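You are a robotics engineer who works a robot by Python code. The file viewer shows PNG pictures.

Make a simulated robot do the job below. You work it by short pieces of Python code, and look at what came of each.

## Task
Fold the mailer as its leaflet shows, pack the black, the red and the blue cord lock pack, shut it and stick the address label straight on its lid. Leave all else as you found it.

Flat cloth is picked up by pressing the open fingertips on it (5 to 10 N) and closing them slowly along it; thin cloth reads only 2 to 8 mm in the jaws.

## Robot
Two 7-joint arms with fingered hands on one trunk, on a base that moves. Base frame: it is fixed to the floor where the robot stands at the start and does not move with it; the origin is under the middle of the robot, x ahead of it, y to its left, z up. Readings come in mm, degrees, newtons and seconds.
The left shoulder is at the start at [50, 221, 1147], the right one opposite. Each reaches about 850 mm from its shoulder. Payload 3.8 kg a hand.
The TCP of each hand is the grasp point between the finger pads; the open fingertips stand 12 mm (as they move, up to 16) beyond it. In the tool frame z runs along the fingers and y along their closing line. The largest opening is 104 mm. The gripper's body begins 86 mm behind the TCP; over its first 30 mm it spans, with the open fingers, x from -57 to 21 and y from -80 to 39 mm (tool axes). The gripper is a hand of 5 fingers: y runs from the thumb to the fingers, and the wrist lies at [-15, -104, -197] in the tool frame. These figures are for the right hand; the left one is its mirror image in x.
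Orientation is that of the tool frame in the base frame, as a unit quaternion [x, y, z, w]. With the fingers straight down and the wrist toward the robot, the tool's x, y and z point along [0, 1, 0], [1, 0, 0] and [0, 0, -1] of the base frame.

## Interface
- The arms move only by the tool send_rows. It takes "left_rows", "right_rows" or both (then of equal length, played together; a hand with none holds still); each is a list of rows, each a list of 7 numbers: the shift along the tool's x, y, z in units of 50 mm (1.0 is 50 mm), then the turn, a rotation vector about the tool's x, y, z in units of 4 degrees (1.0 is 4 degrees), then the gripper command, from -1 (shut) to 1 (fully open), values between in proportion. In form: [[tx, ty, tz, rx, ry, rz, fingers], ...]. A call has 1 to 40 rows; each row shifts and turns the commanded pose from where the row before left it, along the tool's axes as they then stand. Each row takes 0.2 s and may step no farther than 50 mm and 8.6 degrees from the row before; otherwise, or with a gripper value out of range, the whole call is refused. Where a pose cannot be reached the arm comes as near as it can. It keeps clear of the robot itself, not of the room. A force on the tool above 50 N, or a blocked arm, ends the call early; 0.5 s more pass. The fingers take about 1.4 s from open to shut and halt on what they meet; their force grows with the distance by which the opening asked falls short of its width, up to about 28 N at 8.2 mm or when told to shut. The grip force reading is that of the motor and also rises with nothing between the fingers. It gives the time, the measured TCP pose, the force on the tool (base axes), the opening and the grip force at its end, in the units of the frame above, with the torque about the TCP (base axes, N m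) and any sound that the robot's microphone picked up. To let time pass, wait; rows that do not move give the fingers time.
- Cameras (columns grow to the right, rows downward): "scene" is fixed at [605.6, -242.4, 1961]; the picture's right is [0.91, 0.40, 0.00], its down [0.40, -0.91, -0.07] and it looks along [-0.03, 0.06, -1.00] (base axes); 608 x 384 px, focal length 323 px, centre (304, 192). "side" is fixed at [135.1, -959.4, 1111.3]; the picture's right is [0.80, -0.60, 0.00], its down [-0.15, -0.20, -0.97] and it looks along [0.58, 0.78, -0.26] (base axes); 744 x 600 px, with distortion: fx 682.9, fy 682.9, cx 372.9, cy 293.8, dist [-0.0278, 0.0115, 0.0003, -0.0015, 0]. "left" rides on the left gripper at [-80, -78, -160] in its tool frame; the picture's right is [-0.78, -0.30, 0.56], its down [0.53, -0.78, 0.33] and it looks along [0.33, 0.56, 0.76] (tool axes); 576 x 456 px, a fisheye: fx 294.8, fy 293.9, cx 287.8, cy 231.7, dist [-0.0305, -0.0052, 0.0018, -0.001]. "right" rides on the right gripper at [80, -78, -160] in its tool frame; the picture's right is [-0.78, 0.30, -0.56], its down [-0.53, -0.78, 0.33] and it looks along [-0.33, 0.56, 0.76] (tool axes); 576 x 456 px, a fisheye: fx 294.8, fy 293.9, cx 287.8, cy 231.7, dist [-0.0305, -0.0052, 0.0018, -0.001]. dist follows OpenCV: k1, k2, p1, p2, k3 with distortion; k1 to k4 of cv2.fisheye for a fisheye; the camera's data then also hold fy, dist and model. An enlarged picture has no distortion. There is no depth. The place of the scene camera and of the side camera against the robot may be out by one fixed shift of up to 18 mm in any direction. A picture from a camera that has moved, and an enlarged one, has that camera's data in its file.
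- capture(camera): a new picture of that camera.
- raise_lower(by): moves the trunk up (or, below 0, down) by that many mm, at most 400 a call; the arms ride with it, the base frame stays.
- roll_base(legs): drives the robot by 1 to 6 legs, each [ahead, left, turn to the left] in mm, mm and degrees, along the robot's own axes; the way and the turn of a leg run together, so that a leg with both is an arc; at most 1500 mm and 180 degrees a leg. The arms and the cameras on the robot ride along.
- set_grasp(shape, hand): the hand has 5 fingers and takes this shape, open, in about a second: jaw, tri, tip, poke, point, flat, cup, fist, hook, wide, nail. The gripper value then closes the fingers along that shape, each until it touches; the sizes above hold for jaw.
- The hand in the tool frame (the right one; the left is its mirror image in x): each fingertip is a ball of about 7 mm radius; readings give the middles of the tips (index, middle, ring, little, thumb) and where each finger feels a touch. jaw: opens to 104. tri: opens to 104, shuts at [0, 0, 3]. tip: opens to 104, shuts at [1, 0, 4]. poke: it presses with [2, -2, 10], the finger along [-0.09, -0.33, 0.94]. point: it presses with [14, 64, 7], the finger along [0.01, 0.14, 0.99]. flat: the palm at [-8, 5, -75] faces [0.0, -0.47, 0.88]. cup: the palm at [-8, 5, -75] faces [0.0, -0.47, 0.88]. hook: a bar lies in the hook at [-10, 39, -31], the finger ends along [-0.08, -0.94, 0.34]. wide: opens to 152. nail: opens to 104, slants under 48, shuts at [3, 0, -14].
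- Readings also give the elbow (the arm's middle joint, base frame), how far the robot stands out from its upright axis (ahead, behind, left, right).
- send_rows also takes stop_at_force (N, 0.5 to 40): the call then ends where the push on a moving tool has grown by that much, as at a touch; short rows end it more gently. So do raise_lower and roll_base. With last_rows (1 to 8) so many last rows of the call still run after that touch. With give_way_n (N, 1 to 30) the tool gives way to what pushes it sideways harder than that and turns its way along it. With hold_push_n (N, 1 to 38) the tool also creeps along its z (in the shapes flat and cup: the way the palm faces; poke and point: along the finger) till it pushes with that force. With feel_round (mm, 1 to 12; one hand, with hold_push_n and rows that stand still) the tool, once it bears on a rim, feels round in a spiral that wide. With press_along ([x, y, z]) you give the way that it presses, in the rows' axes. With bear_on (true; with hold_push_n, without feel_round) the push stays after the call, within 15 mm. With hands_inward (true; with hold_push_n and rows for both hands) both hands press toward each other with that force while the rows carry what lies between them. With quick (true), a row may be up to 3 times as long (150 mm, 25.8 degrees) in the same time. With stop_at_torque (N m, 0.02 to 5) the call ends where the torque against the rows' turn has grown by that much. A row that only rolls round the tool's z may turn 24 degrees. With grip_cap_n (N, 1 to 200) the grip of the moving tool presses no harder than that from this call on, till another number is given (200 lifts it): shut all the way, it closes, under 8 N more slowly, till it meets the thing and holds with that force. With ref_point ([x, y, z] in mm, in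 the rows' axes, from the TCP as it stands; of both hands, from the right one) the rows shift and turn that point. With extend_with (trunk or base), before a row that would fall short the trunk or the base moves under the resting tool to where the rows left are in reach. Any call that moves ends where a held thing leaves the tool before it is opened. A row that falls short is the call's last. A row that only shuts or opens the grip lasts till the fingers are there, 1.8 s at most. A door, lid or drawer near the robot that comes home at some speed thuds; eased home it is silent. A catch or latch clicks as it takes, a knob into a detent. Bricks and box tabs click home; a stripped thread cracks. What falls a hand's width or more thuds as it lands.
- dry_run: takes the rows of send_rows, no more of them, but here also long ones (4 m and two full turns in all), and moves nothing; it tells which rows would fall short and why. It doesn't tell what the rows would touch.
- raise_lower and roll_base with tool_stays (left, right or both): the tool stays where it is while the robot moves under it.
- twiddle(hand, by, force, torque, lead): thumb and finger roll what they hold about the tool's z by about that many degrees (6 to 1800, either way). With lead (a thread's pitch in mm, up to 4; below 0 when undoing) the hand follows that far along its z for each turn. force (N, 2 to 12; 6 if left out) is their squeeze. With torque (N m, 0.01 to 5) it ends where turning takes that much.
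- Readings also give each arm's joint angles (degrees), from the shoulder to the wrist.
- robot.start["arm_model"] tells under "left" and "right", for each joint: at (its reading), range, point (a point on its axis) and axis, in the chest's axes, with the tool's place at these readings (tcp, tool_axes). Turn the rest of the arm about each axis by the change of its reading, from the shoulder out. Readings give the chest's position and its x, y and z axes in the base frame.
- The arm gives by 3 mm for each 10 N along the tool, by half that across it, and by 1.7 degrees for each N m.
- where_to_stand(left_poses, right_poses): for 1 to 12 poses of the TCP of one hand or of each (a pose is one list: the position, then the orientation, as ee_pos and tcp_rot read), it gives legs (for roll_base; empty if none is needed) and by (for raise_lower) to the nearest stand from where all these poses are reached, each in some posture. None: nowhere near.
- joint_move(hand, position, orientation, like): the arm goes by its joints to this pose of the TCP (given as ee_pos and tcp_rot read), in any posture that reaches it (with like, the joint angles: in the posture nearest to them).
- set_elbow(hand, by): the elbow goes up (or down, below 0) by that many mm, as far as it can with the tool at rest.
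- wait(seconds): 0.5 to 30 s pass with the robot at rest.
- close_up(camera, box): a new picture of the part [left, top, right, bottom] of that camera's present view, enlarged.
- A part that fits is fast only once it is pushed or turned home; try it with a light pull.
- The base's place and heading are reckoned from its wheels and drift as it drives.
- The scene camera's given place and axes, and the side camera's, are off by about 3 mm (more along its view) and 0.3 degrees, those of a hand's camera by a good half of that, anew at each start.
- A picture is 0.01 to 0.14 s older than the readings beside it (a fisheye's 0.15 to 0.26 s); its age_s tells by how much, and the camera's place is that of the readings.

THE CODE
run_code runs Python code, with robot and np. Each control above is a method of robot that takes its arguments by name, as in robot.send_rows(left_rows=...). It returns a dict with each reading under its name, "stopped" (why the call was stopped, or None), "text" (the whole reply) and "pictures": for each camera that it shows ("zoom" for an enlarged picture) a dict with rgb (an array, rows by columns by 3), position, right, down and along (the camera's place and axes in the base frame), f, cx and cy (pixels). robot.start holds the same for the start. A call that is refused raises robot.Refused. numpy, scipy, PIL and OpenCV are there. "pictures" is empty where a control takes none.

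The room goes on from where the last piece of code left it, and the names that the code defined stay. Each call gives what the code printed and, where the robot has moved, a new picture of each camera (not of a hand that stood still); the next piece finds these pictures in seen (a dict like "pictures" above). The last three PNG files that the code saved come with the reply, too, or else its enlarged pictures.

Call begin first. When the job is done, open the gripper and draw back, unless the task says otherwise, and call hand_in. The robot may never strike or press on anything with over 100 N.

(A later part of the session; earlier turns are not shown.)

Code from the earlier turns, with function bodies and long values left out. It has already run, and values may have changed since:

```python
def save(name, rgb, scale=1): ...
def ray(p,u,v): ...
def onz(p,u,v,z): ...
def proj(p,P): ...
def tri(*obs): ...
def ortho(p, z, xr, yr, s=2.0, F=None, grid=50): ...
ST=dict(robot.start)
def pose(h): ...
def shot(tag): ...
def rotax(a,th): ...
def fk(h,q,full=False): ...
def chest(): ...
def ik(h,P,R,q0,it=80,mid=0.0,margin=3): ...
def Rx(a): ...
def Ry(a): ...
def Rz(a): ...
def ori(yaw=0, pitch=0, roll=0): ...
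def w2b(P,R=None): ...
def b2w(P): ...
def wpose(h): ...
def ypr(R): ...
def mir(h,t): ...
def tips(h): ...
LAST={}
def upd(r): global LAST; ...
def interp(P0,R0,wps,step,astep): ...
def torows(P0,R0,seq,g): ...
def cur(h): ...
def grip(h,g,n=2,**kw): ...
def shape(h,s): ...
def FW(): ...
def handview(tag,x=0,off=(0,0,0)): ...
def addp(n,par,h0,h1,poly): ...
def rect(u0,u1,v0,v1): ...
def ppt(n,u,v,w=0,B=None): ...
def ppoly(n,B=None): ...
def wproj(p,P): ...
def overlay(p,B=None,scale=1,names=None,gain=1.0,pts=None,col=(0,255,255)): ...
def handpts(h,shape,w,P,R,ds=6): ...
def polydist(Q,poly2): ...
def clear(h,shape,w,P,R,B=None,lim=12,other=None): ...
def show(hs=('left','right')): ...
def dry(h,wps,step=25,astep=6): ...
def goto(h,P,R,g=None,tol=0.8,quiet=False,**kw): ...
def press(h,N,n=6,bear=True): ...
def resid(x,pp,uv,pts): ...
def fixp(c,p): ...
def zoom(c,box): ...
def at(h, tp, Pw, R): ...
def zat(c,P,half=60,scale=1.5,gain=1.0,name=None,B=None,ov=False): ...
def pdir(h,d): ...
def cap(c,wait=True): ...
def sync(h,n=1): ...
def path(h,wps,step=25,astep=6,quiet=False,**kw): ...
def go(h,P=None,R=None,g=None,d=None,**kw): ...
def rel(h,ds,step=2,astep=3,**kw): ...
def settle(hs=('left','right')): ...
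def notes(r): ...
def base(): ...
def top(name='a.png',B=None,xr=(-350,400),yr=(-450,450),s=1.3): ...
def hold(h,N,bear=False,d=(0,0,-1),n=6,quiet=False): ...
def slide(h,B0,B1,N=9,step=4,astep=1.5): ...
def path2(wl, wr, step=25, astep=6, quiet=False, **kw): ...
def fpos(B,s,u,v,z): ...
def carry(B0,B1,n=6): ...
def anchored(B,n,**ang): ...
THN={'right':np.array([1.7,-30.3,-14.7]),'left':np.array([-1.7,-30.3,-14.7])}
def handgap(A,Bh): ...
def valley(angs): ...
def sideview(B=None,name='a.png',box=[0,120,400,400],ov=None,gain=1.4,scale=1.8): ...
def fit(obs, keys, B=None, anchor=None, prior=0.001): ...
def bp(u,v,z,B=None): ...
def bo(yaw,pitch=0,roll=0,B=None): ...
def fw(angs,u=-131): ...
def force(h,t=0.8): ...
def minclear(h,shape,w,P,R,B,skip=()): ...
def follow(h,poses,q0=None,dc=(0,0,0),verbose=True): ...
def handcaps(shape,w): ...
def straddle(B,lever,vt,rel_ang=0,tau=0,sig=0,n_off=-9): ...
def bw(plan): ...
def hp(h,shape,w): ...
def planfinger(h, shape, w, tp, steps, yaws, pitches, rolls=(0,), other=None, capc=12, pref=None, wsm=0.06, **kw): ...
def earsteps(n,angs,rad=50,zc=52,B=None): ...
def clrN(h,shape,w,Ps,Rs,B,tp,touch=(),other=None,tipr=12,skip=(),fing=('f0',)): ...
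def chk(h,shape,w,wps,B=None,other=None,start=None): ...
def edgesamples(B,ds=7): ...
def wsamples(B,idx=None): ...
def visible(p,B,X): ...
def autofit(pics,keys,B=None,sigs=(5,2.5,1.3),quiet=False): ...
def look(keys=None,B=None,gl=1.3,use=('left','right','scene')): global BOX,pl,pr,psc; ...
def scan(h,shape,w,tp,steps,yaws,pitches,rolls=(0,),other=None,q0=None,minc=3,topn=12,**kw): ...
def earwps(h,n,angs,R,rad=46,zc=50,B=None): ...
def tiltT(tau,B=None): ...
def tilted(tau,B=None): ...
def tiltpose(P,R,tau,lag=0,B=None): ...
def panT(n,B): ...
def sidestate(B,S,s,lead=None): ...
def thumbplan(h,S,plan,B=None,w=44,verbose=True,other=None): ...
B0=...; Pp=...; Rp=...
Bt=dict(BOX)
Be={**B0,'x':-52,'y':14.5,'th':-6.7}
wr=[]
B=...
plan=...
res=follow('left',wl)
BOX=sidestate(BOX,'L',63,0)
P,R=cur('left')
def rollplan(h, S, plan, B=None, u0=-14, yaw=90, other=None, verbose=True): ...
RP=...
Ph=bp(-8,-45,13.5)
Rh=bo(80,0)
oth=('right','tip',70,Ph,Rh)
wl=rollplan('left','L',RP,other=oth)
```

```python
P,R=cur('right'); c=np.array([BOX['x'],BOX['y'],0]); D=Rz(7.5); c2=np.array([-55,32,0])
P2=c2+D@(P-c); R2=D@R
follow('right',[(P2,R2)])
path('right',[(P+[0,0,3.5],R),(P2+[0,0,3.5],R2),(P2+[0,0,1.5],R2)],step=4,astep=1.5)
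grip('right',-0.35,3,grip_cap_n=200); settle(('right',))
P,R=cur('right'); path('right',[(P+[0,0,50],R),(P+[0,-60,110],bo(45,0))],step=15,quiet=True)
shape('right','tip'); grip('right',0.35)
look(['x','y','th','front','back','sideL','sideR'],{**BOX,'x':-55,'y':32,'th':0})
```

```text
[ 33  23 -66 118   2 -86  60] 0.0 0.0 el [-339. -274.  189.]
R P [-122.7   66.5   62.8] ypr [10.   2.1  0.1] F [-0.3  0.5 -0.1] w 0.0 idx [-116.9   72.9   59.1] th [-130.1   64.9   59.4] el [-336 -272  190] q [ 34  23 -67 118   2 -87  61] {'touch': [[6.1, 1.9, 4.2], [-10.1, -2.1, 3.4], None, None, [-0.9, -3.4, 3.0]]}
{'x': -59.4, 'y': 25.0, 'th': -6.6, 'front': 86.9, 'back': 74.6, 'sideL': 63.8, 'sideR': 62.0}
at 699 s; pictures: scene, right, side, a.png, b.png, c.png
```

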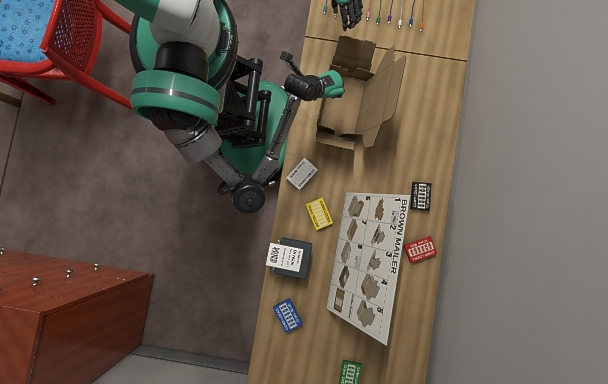

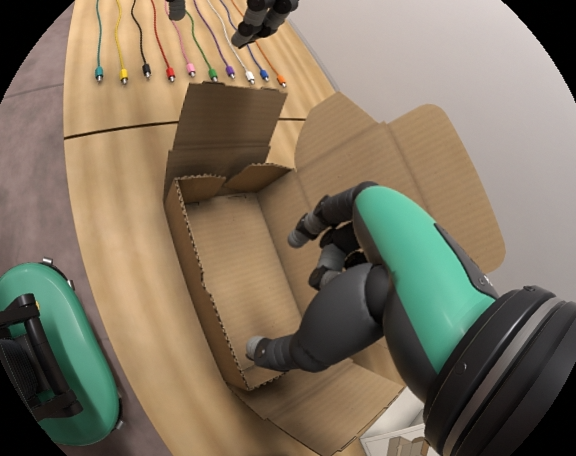

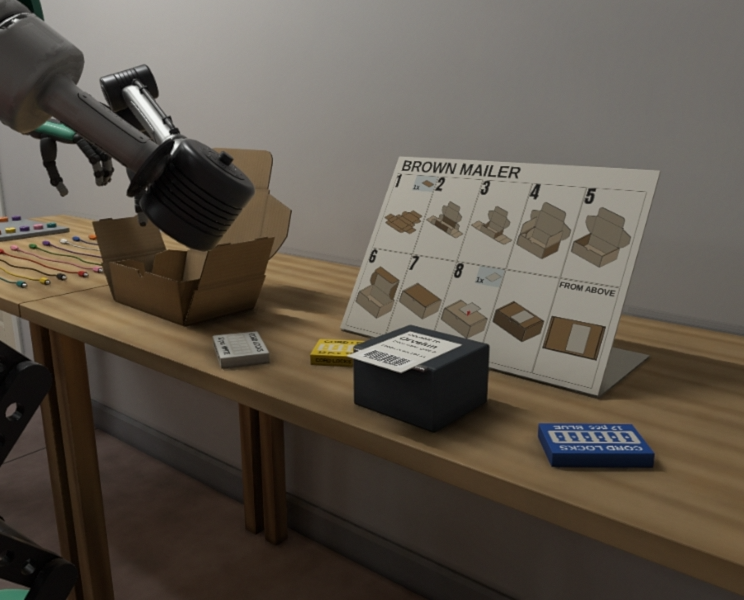

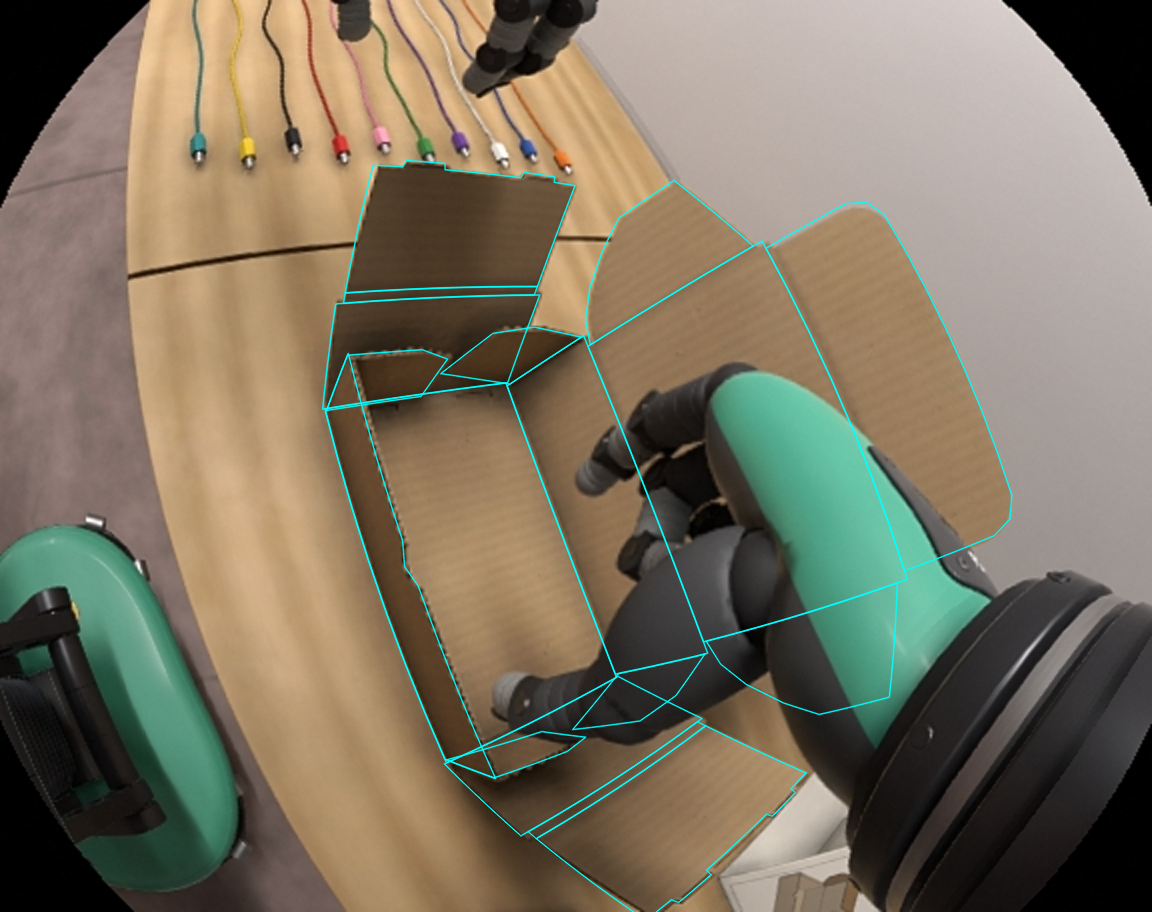

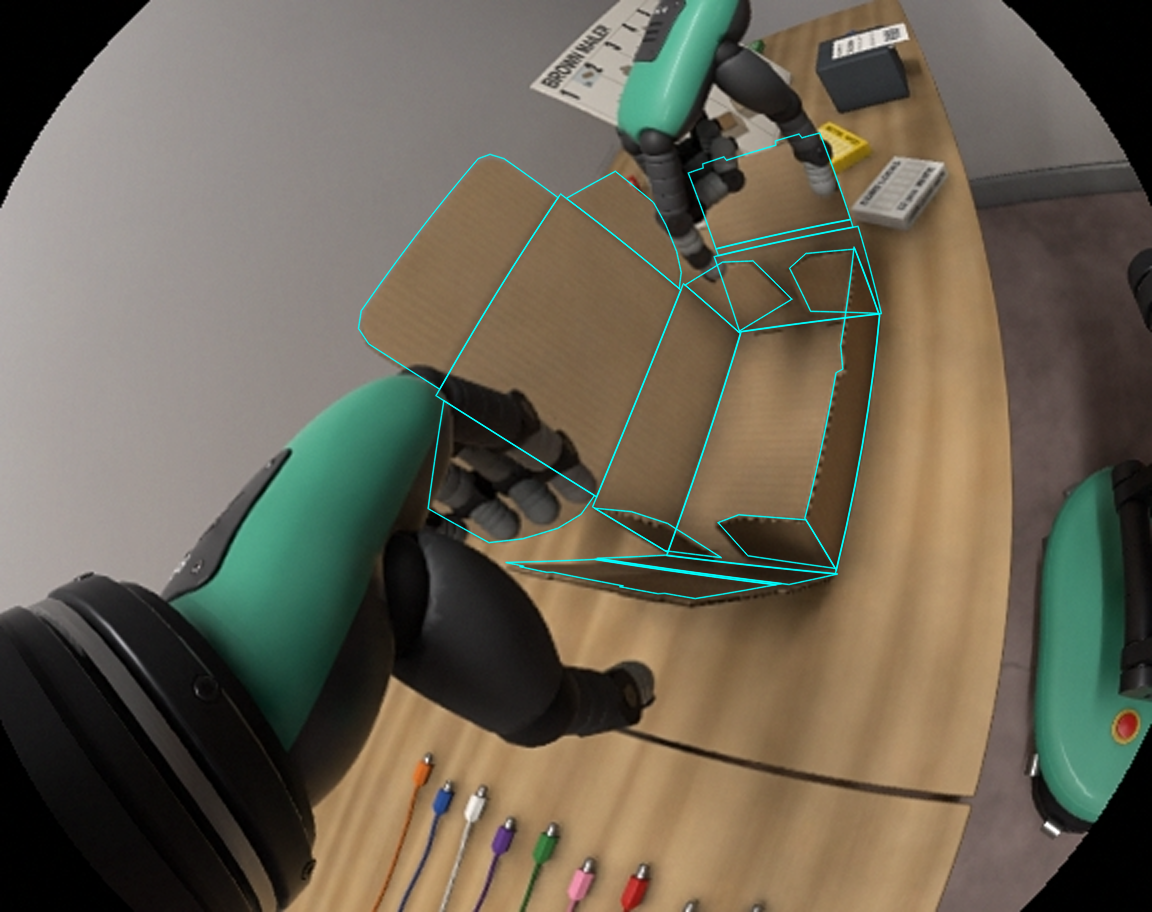

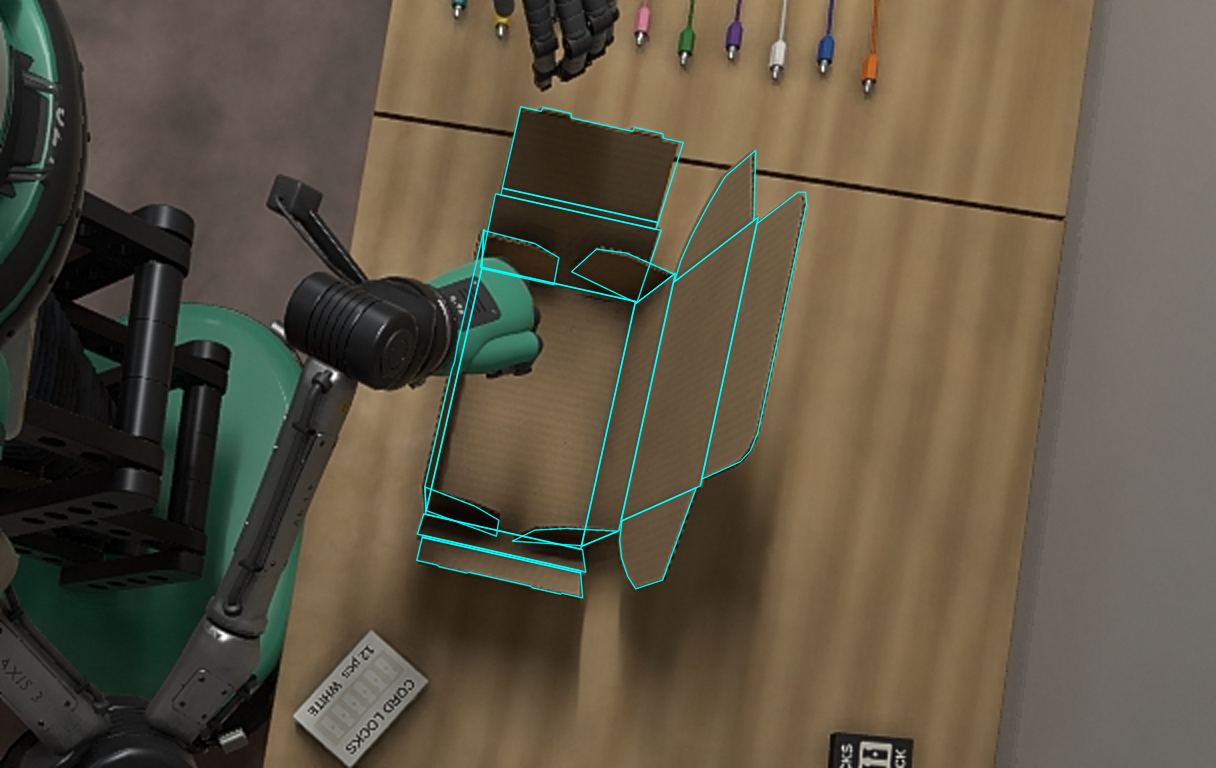

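```python
Ph=bp(-6,-42,13.5); Rh=bo(78,0)
wp=[(Ph+[-5,12,150],Rh),(Ph+[0,6,80],Rh),(Ph+[0,0,6],Rh)]
if chk('right','tip',70,wp)>3:
    path('right',wp,quiet=True); hold('right',20,bear=True)
oth=('right','tip',70,*wpose('right'))
look(['x','y','th','front','back'])
def rollw(h,S,plan,yaws,other=None,verbose=False,u0=-14):
    return [rollplan(h,S,[p],yaw=y,other=other,verbose=verbose,u0=u0)[0] for p,y in zip(plan,yaws)]
YW=[80,80,81,82,84,86,87,88,88,88,88,88,88,88,88]
wl=rollw('left','L',RP,YW,oth,True)
pre=[(wl[0][0]+[-10,45,60],bo(-72,40)),(wl[0][0]+[0,20,0],wl[0][1]),wl[0][:2]]
follow('left',pre+[x[:2] for x in wl[1:5]])
if chk('left','jaw',57,pre,other=oth)>5: path('left',pre,step=15)
```

```text
clear [(73.2, 'lid:f3'), (35.8, 'efR:t'), (5.7, 'floor:f0')]
R P [-67.7 -13.   13.8] ypr [71.4  0.5 -0.2] F [-1.5 -2.  19.4] w 69.0 idx [-54.5  25.3  10.8] th [-82.  -55.2  10.2] el [-330 -338  229] q [ 37  36 -53  97  65 -57 -32] {'touch': [[2.8, 44.6, 11.0], None, None, None, [3.9, -49.6, 11.2]]}
{'x': -58.3, 'y': 23.8, 'th': -6.5, 'front': 87.8, 'back': 74.9}
63 0 P [-47. 248.  95.] pt 52 w 57 {}
63 0 P [-49. 236. 101.] pt 52 w 57 {'inL': ('f0', 0)}
72 10 P [-52. 204. 113.] pt 52 w 57 {'inL': ('f0', 0)}
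82 16 P [-56. 172. 116.] pt 54 w 57 {'inL': ('f0', 0)}
90 24 P [-59. 145. 111.] pt 55 w 57 {'inL': ('f0', 0)}
90 45 P [-61. 128.  99.] pt 54 w 57 {'sideL': ('t', 0), 'spineL': ('t', 2), 'inL': ('f0', 0), 'efL': ('t', 5)}
90 60 P [-61. 123.  94.] pt 43 w 56.8 {'sideL': ('t', 0), 'spineL': ('t', 4), 'inL': ('f1', 0), 'efL': ('t', 5)}
90 75 P [-62. 119.  86.] pt 35 w 55.7 {'sideL': ('t', -1), 'spineL': ('t', 5), 'inL': ('f1', 0), 'efL': ('t', 3)}
90 90 P [-62. 116.  79.] pt 26 w 54.2 {'sideL': ('t', -2), 'spineL': ('t', 5), 'inL': ('f1', 0), 'efL': ('t', 2)}
90 105 P [-62. 115.  70.] pt 17 w 51.4 {'sideL': ('t', -2), 'spineL': ('t', 4), 'inL': ('f1', 0), 'efL': ('t', 2)}
90 120 P [-62. 116.  62.] pt 8 w 46.0 {'sideL': ('t', -2), 'spineL': ('t', 2), 'inL': ('f1', 0), 'efL': ('t', 2)}
90 135 P [-62. 119.  55.] pt 1 w 38.4 {'sideL': ('t', -2), 'spineL': ('t', 1), 'inL': ('f1', 0), 'efL': ('t', 2)}
90 150 P [-61. 123.  51.] pt -4 w 28.5 {'sideL': ('t', -2), 'spineL': ('t', 1), 'inL': ('f1', -1), 'efL': ('t', 2)}
90 165 P [-60. 128.  47.] pt -6 w 18.2 {'sideL': ('t', -2), 'spineL': ('t', 2), 'inL': ('f1', -1), 'efL': ('t', 2)}
90 180 P [-60. 133.  46.] pt -7 w 8.5 {'sideL': ('t', -2), 'spineL': ('t', 4), 'inL': ('f2', -1), 'efL': ('t', 2)}
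[ 17  56 -15  85 135 -74 -89] 0.1 0.0 el [-412.  499.  271.]
[  27   35  -12   58  125  -95 -100] 0.0 0.0 el [-358.  422.  216.]
[ 25  31  -8  61 121 -94 -98] 0.0 0.0 el [-362.  408.  204.]
[ 23  30  -6  65 119 -93 -96] 0.0 0.0 el [-367.  403.  198.]
[ 22  28  -6  71 117 -90 -92] 0.0 0.0 el [-373.  394.  190.]
[ 21  25  -7  73 117 -89 -91] 0.0 0.0 el [-374.  379.  182.]
[ 22  22  -9  73 116 -89 -92] 0.0 0.0 el [-369.  366.  178.]
clear [(44.1, 'inL:f0'), (33.5, 'inL:f0'), (16.3, 'inL:f0')]
off by [-4.3 -1.4  3. ]
L P [-51.6 247.   97.6] ypr [-86.5  51.9  -0. ] F [-0.   0.3 -0.9] w 58.4 idx [-56.5 221.4 122.9] th [-51.8 267.9  65.8] el [-358  452  241] q [  29   44  -31   63  142  -85 -105]
at 707 s; pictures: scene, right, left, side, a.png, b.png, c.png
```

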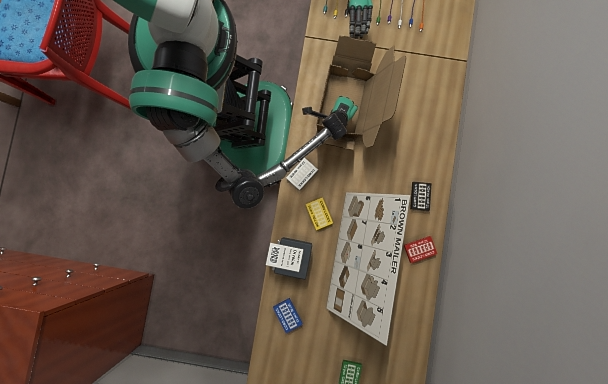

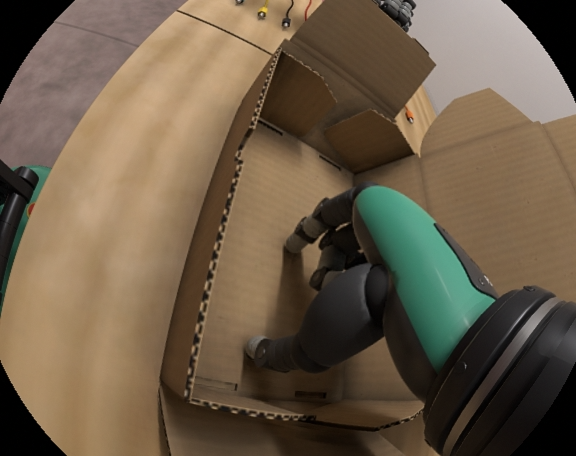

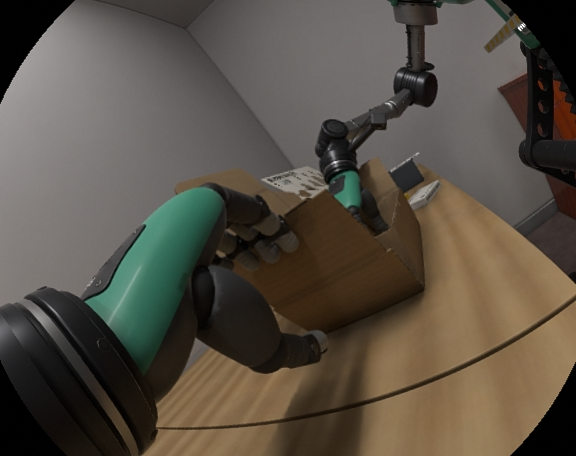

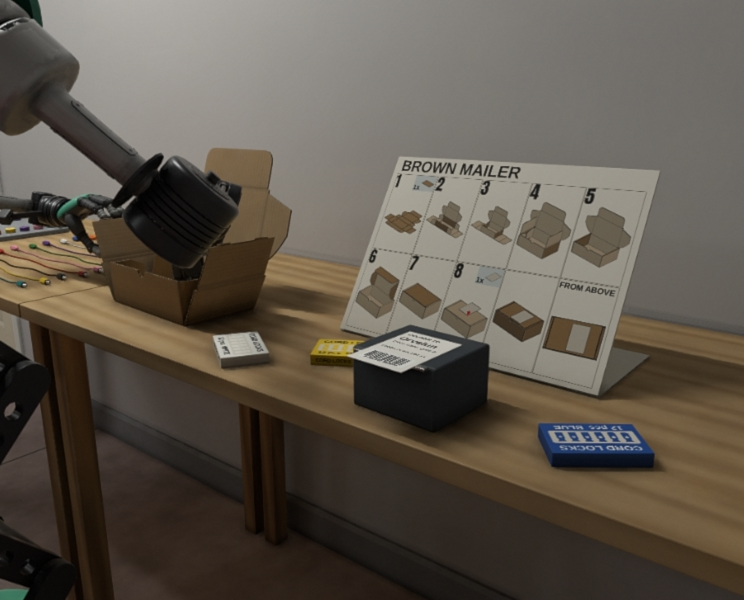

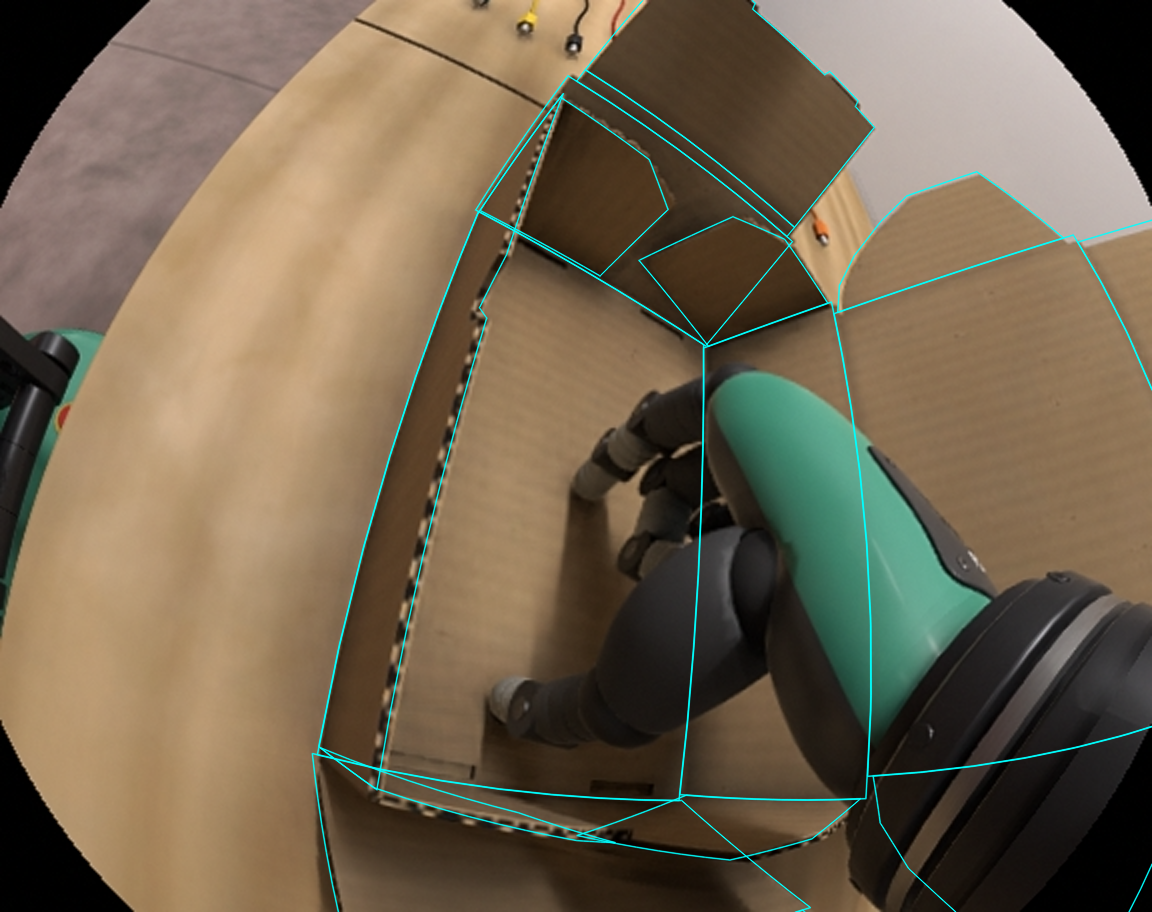

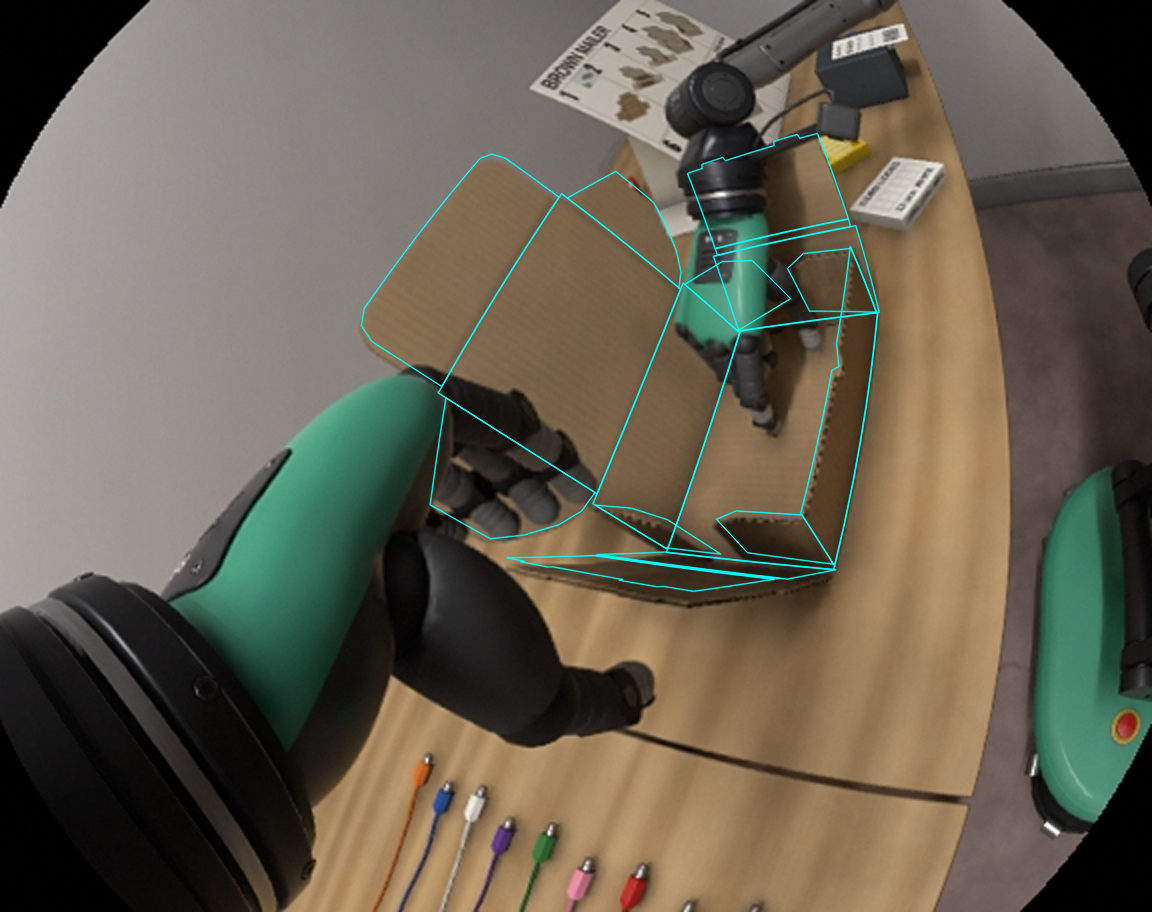

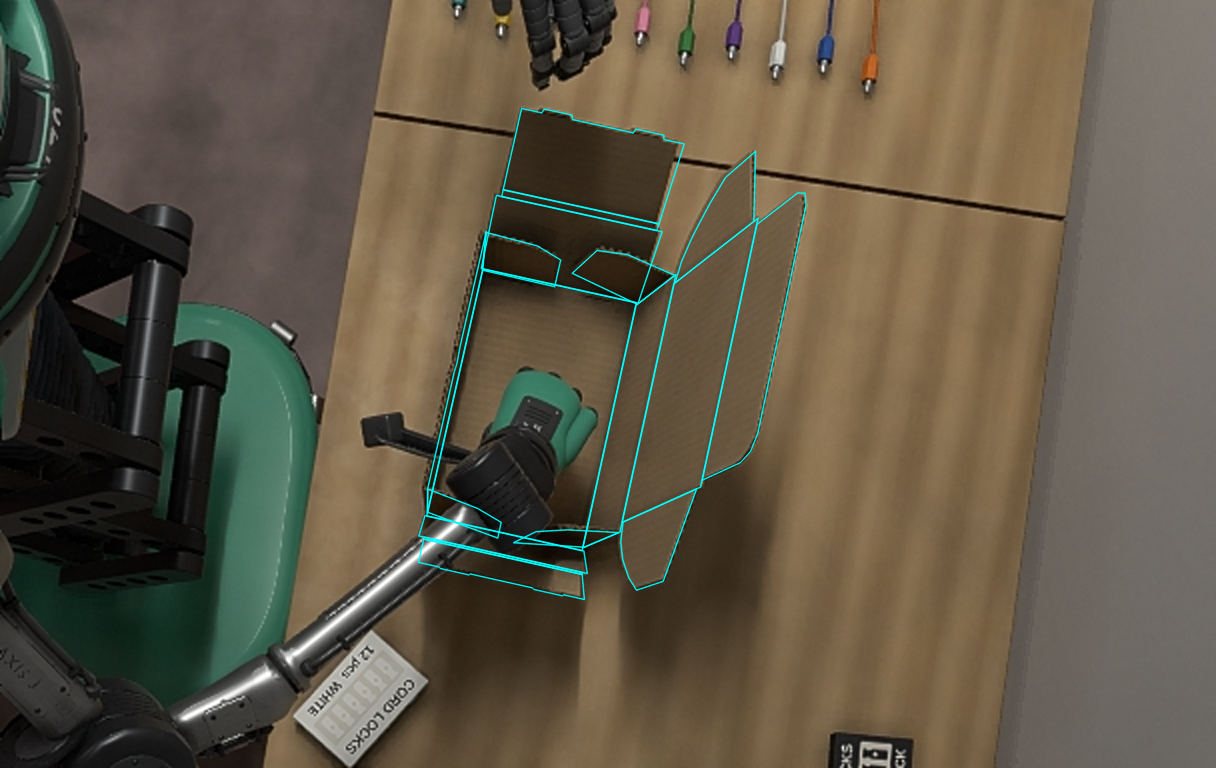

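```python
BOX.update(x=-59,y=24.8)
wl=rollw('left','L',RP,YW,oth)
def rolled(S,ph,s=90,B=None): return {**(B or BOX),'side'+S:s,'spine'+S:ph/2,'in'+S:ph/2}
def btips(h):
    return ((tips(h)-[BOX['x'],BOX['y'],0])@Rz(BOX['th'])).round(1)
def touch(h): return [i for i,t in enumerate(LAST.get(h+'_touch',[]) or []) if t is not None]
path('left',[x[:2] for x in wl[1:5]],step=6,astep=3,quiet=True); print(force('left',0.5))
for k in range(5,9):
    path('left',[wl[k][:2] if k<8 else wl[k]],step=4,astep=2.5,quiet=True); print(RP[k][1],force('left',0.5),btips('left')[[0,1,4]].tolist(),ST['left_grip_width'],ST['left_gripper_force'])
show('left')
look(['x','y','th','front','back','sideL','spineL','inL'],rolled('L',90))
```

```text
off by [-4.5  2.2  2.6]
[-0.5  1.3  0.6]
off by [-3.5  2.2  2.4]
45 [0.4 0.5 2.1] [[-22.0, 80.0, 129.3], [-4.7, 81.4, 128.8], [-18.3, 125.0, 69.3]] 59.0 0.0
off by [-3.5  2.4  0.2]
60 [-0.8  1.6  2. ] [[-22.0, 70.7, 117.5], [-4.7, 71.5, 115.5], [-18.1, 125.8, 65.5]] 58.2 0.1
off by [-3.9  1.9 -0.2]
75 [0.6 1.2 1.6] [[-23.0, 62.8, 103.7], [-5.3, 63.6, 103.1], [-18.1, 125.1, 62.1]] 59.4 0.1
90 [0.2 1.8 2.9] [[-20.6, 60.7, 90.7], [-3.3, 62.3, 91.4], [-17.0, 118.4, 64.5]] 49.5 0.5
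L P [-64.1 118.3  80.5] ypr [-94.   25.5   0.1] F [0.2 1.8 2.9] w 49.5 idx [-72.6  87.5  90.7] th [-62.5 144.3  64.5] el [-327  441  254] q [ 40  43 -48  86 115 -65 -81] {'touch': [None, [9.6, 30.4, 11.5], None, None, [0.4, -25.1, 6.0]]}
{'x': -57.4, 'y': 24.0, 'th': -6.7, 'front': 87.2, 'back': 75.5, 'sideL': 89.8, 'spineL': 44.0, 'inL': 43.9}
at 721 s; pictures: scene, left, side, a.png, b.png, c.png
```

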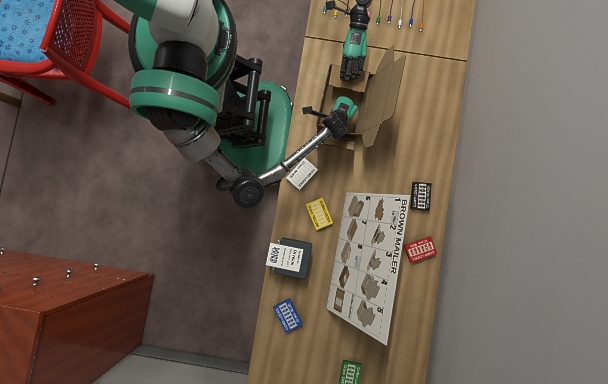

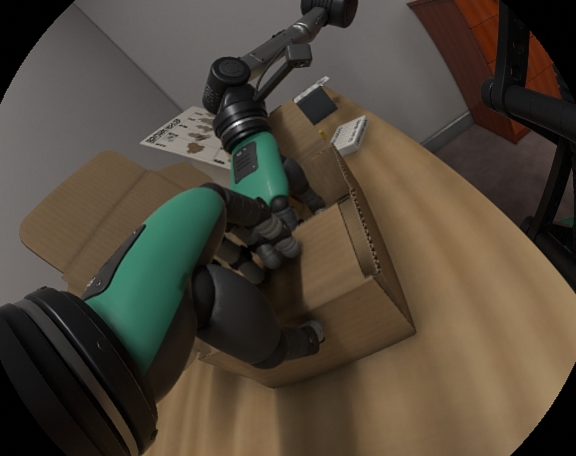

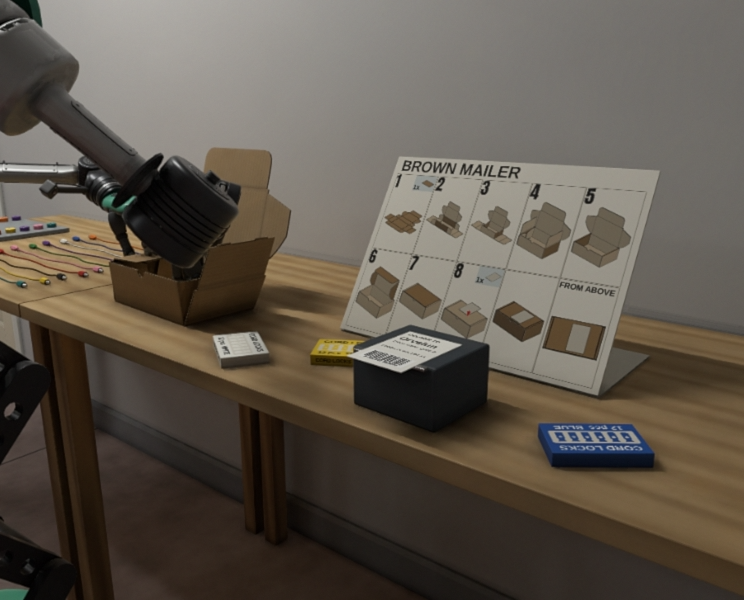

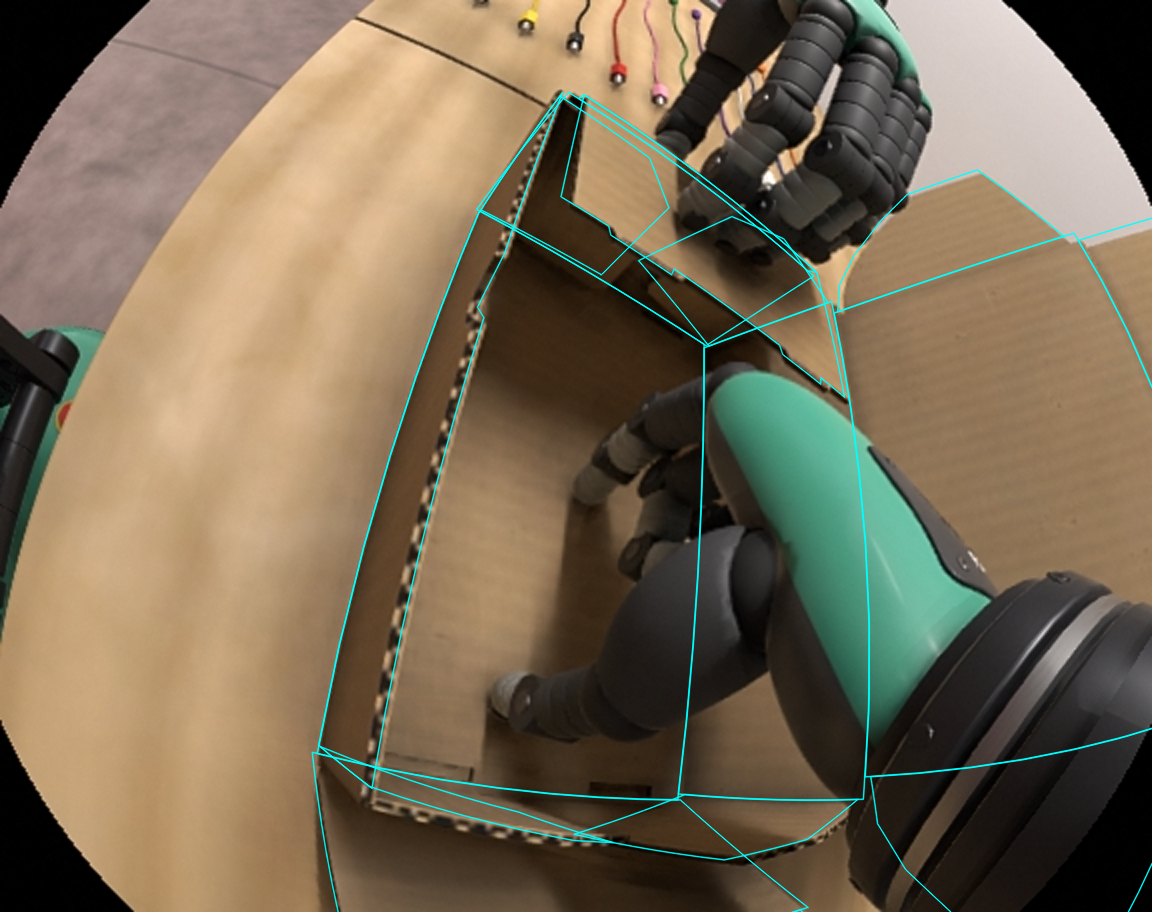

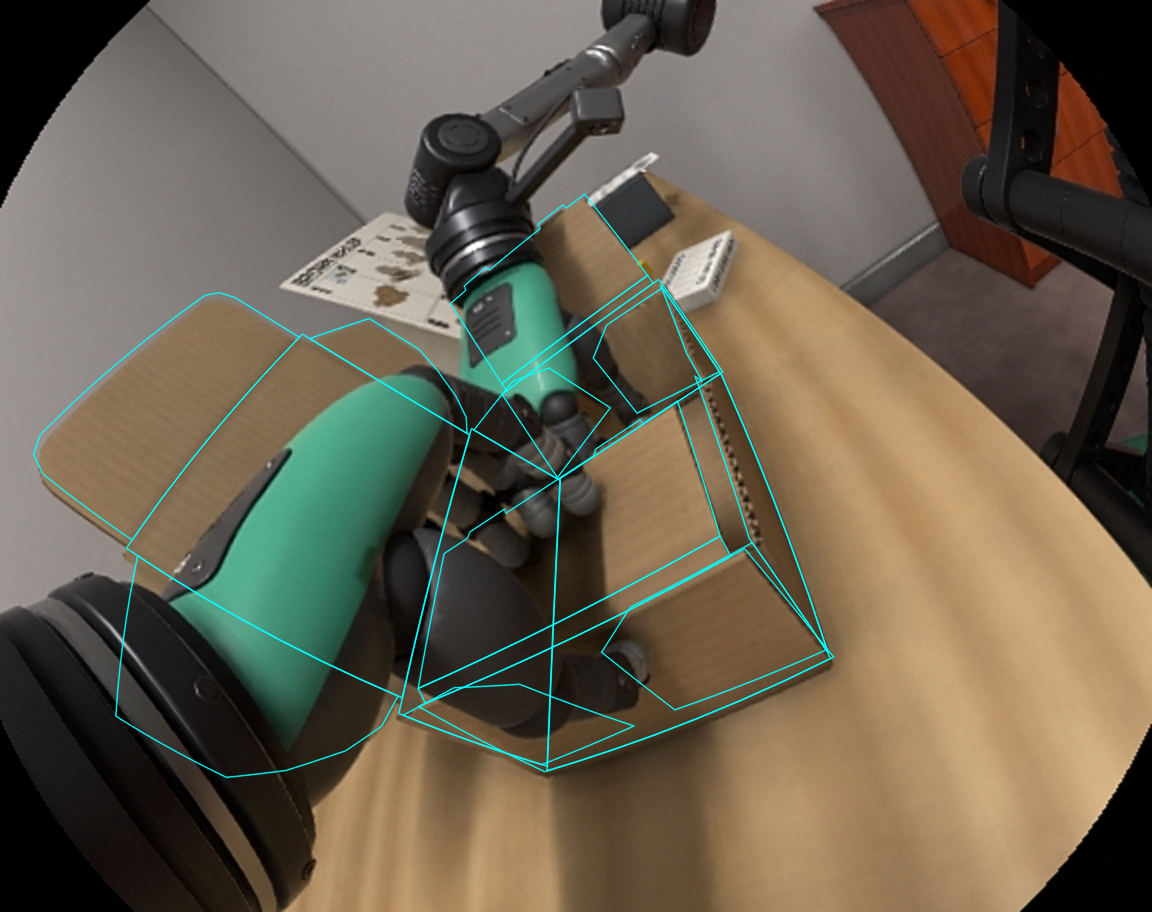

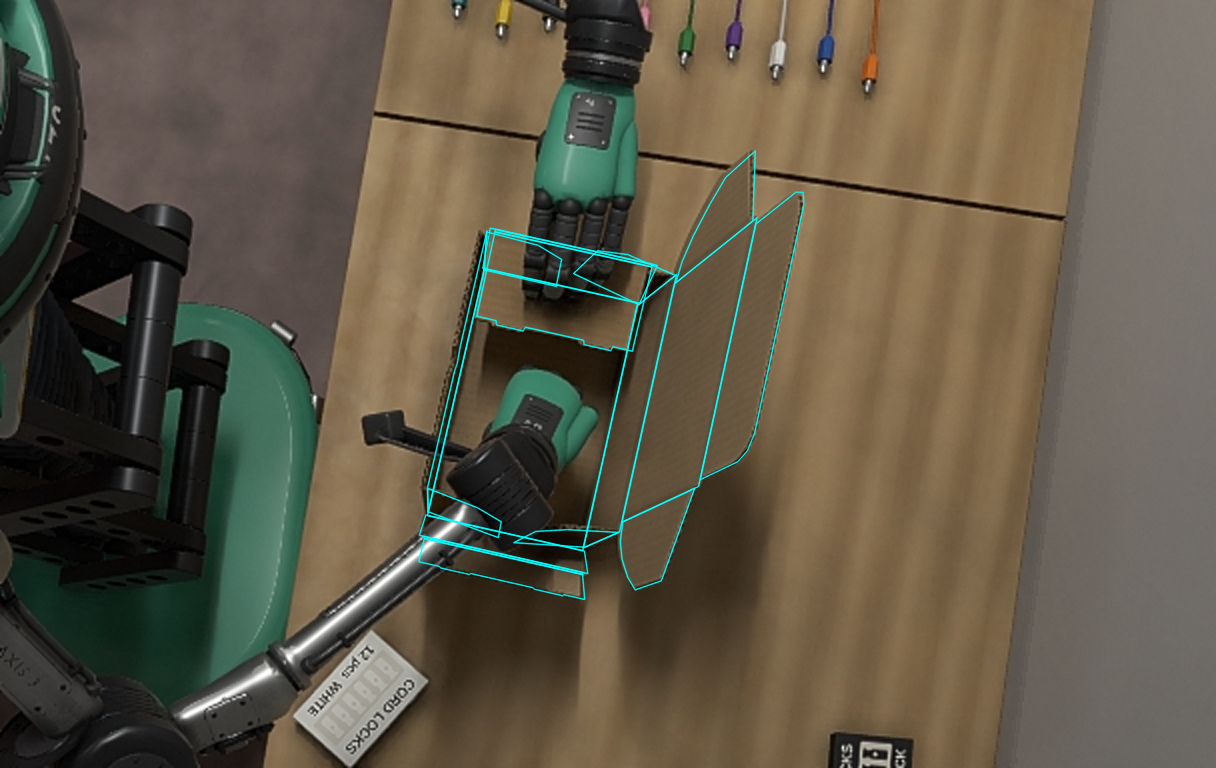

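```python
BOX.update(x=-58.3,y=23.5)
wl=rollw('left','L',RP,YW,oth)
def rep(h,tag=''):
    f=force(h,0.5); print(tag,f,btips(h)[[0,1,4]].tolist(),'w',ST[h+'_grip_width'],'gf',ST[h+'_gripper_force'],[t is not None for t in LAST.get(h+'_touch',[])] )
for k in range(9,12):
    path('left',[wl[k]],step=3,astep=2.5,quiet=True); rep('left',RP[k][1])
look(['x','y','th','front','back','sideL','spineL','inL'],rolled('L',135))
z=zat('right',bp(0,100,40),half=110,scale=2.0,gain=1.5,name='c.png')
```

```text
off by [-1.2  3.3  3.2]
105 [-0.8  0.8  3.8] [[-20.1, 61.3, 78.6], [-3.3, 60.0, 78.8], [-16.5, 123.8, 60.9]] w 51.1 gf 0.0 [False, True, False, False, False]
off by [-1.9  1.5  5.1]
120 [0.5 1.  9.4] [[-21.4, 61.0, 66.8], [-4.0, 60.6, 69.2], [-17.0, 121.2, 59.5]] w 47.3 gf 2.6 [True, True, False, False, True]
off by [-2.2 -1.4 12.2]
135 [-0.3 -2.2 21.9] [[-20.5, 62.4, 66.1], [-4.0, 60.2, 66.6], [-16.4, 120.6, 63.1]] w 45.8 gf 11.3 [True, True, True, False, True]
{'x': -57.4, 'y': 24.5, 'th': -6.6, 'front': 87.2, 'back': 75.8, 'sideL': 89.2, 'spineL': 64.8, 'inL': 65.2}
at 727 s; pictures: scene, left, side, a.png, b.png, c.png
```

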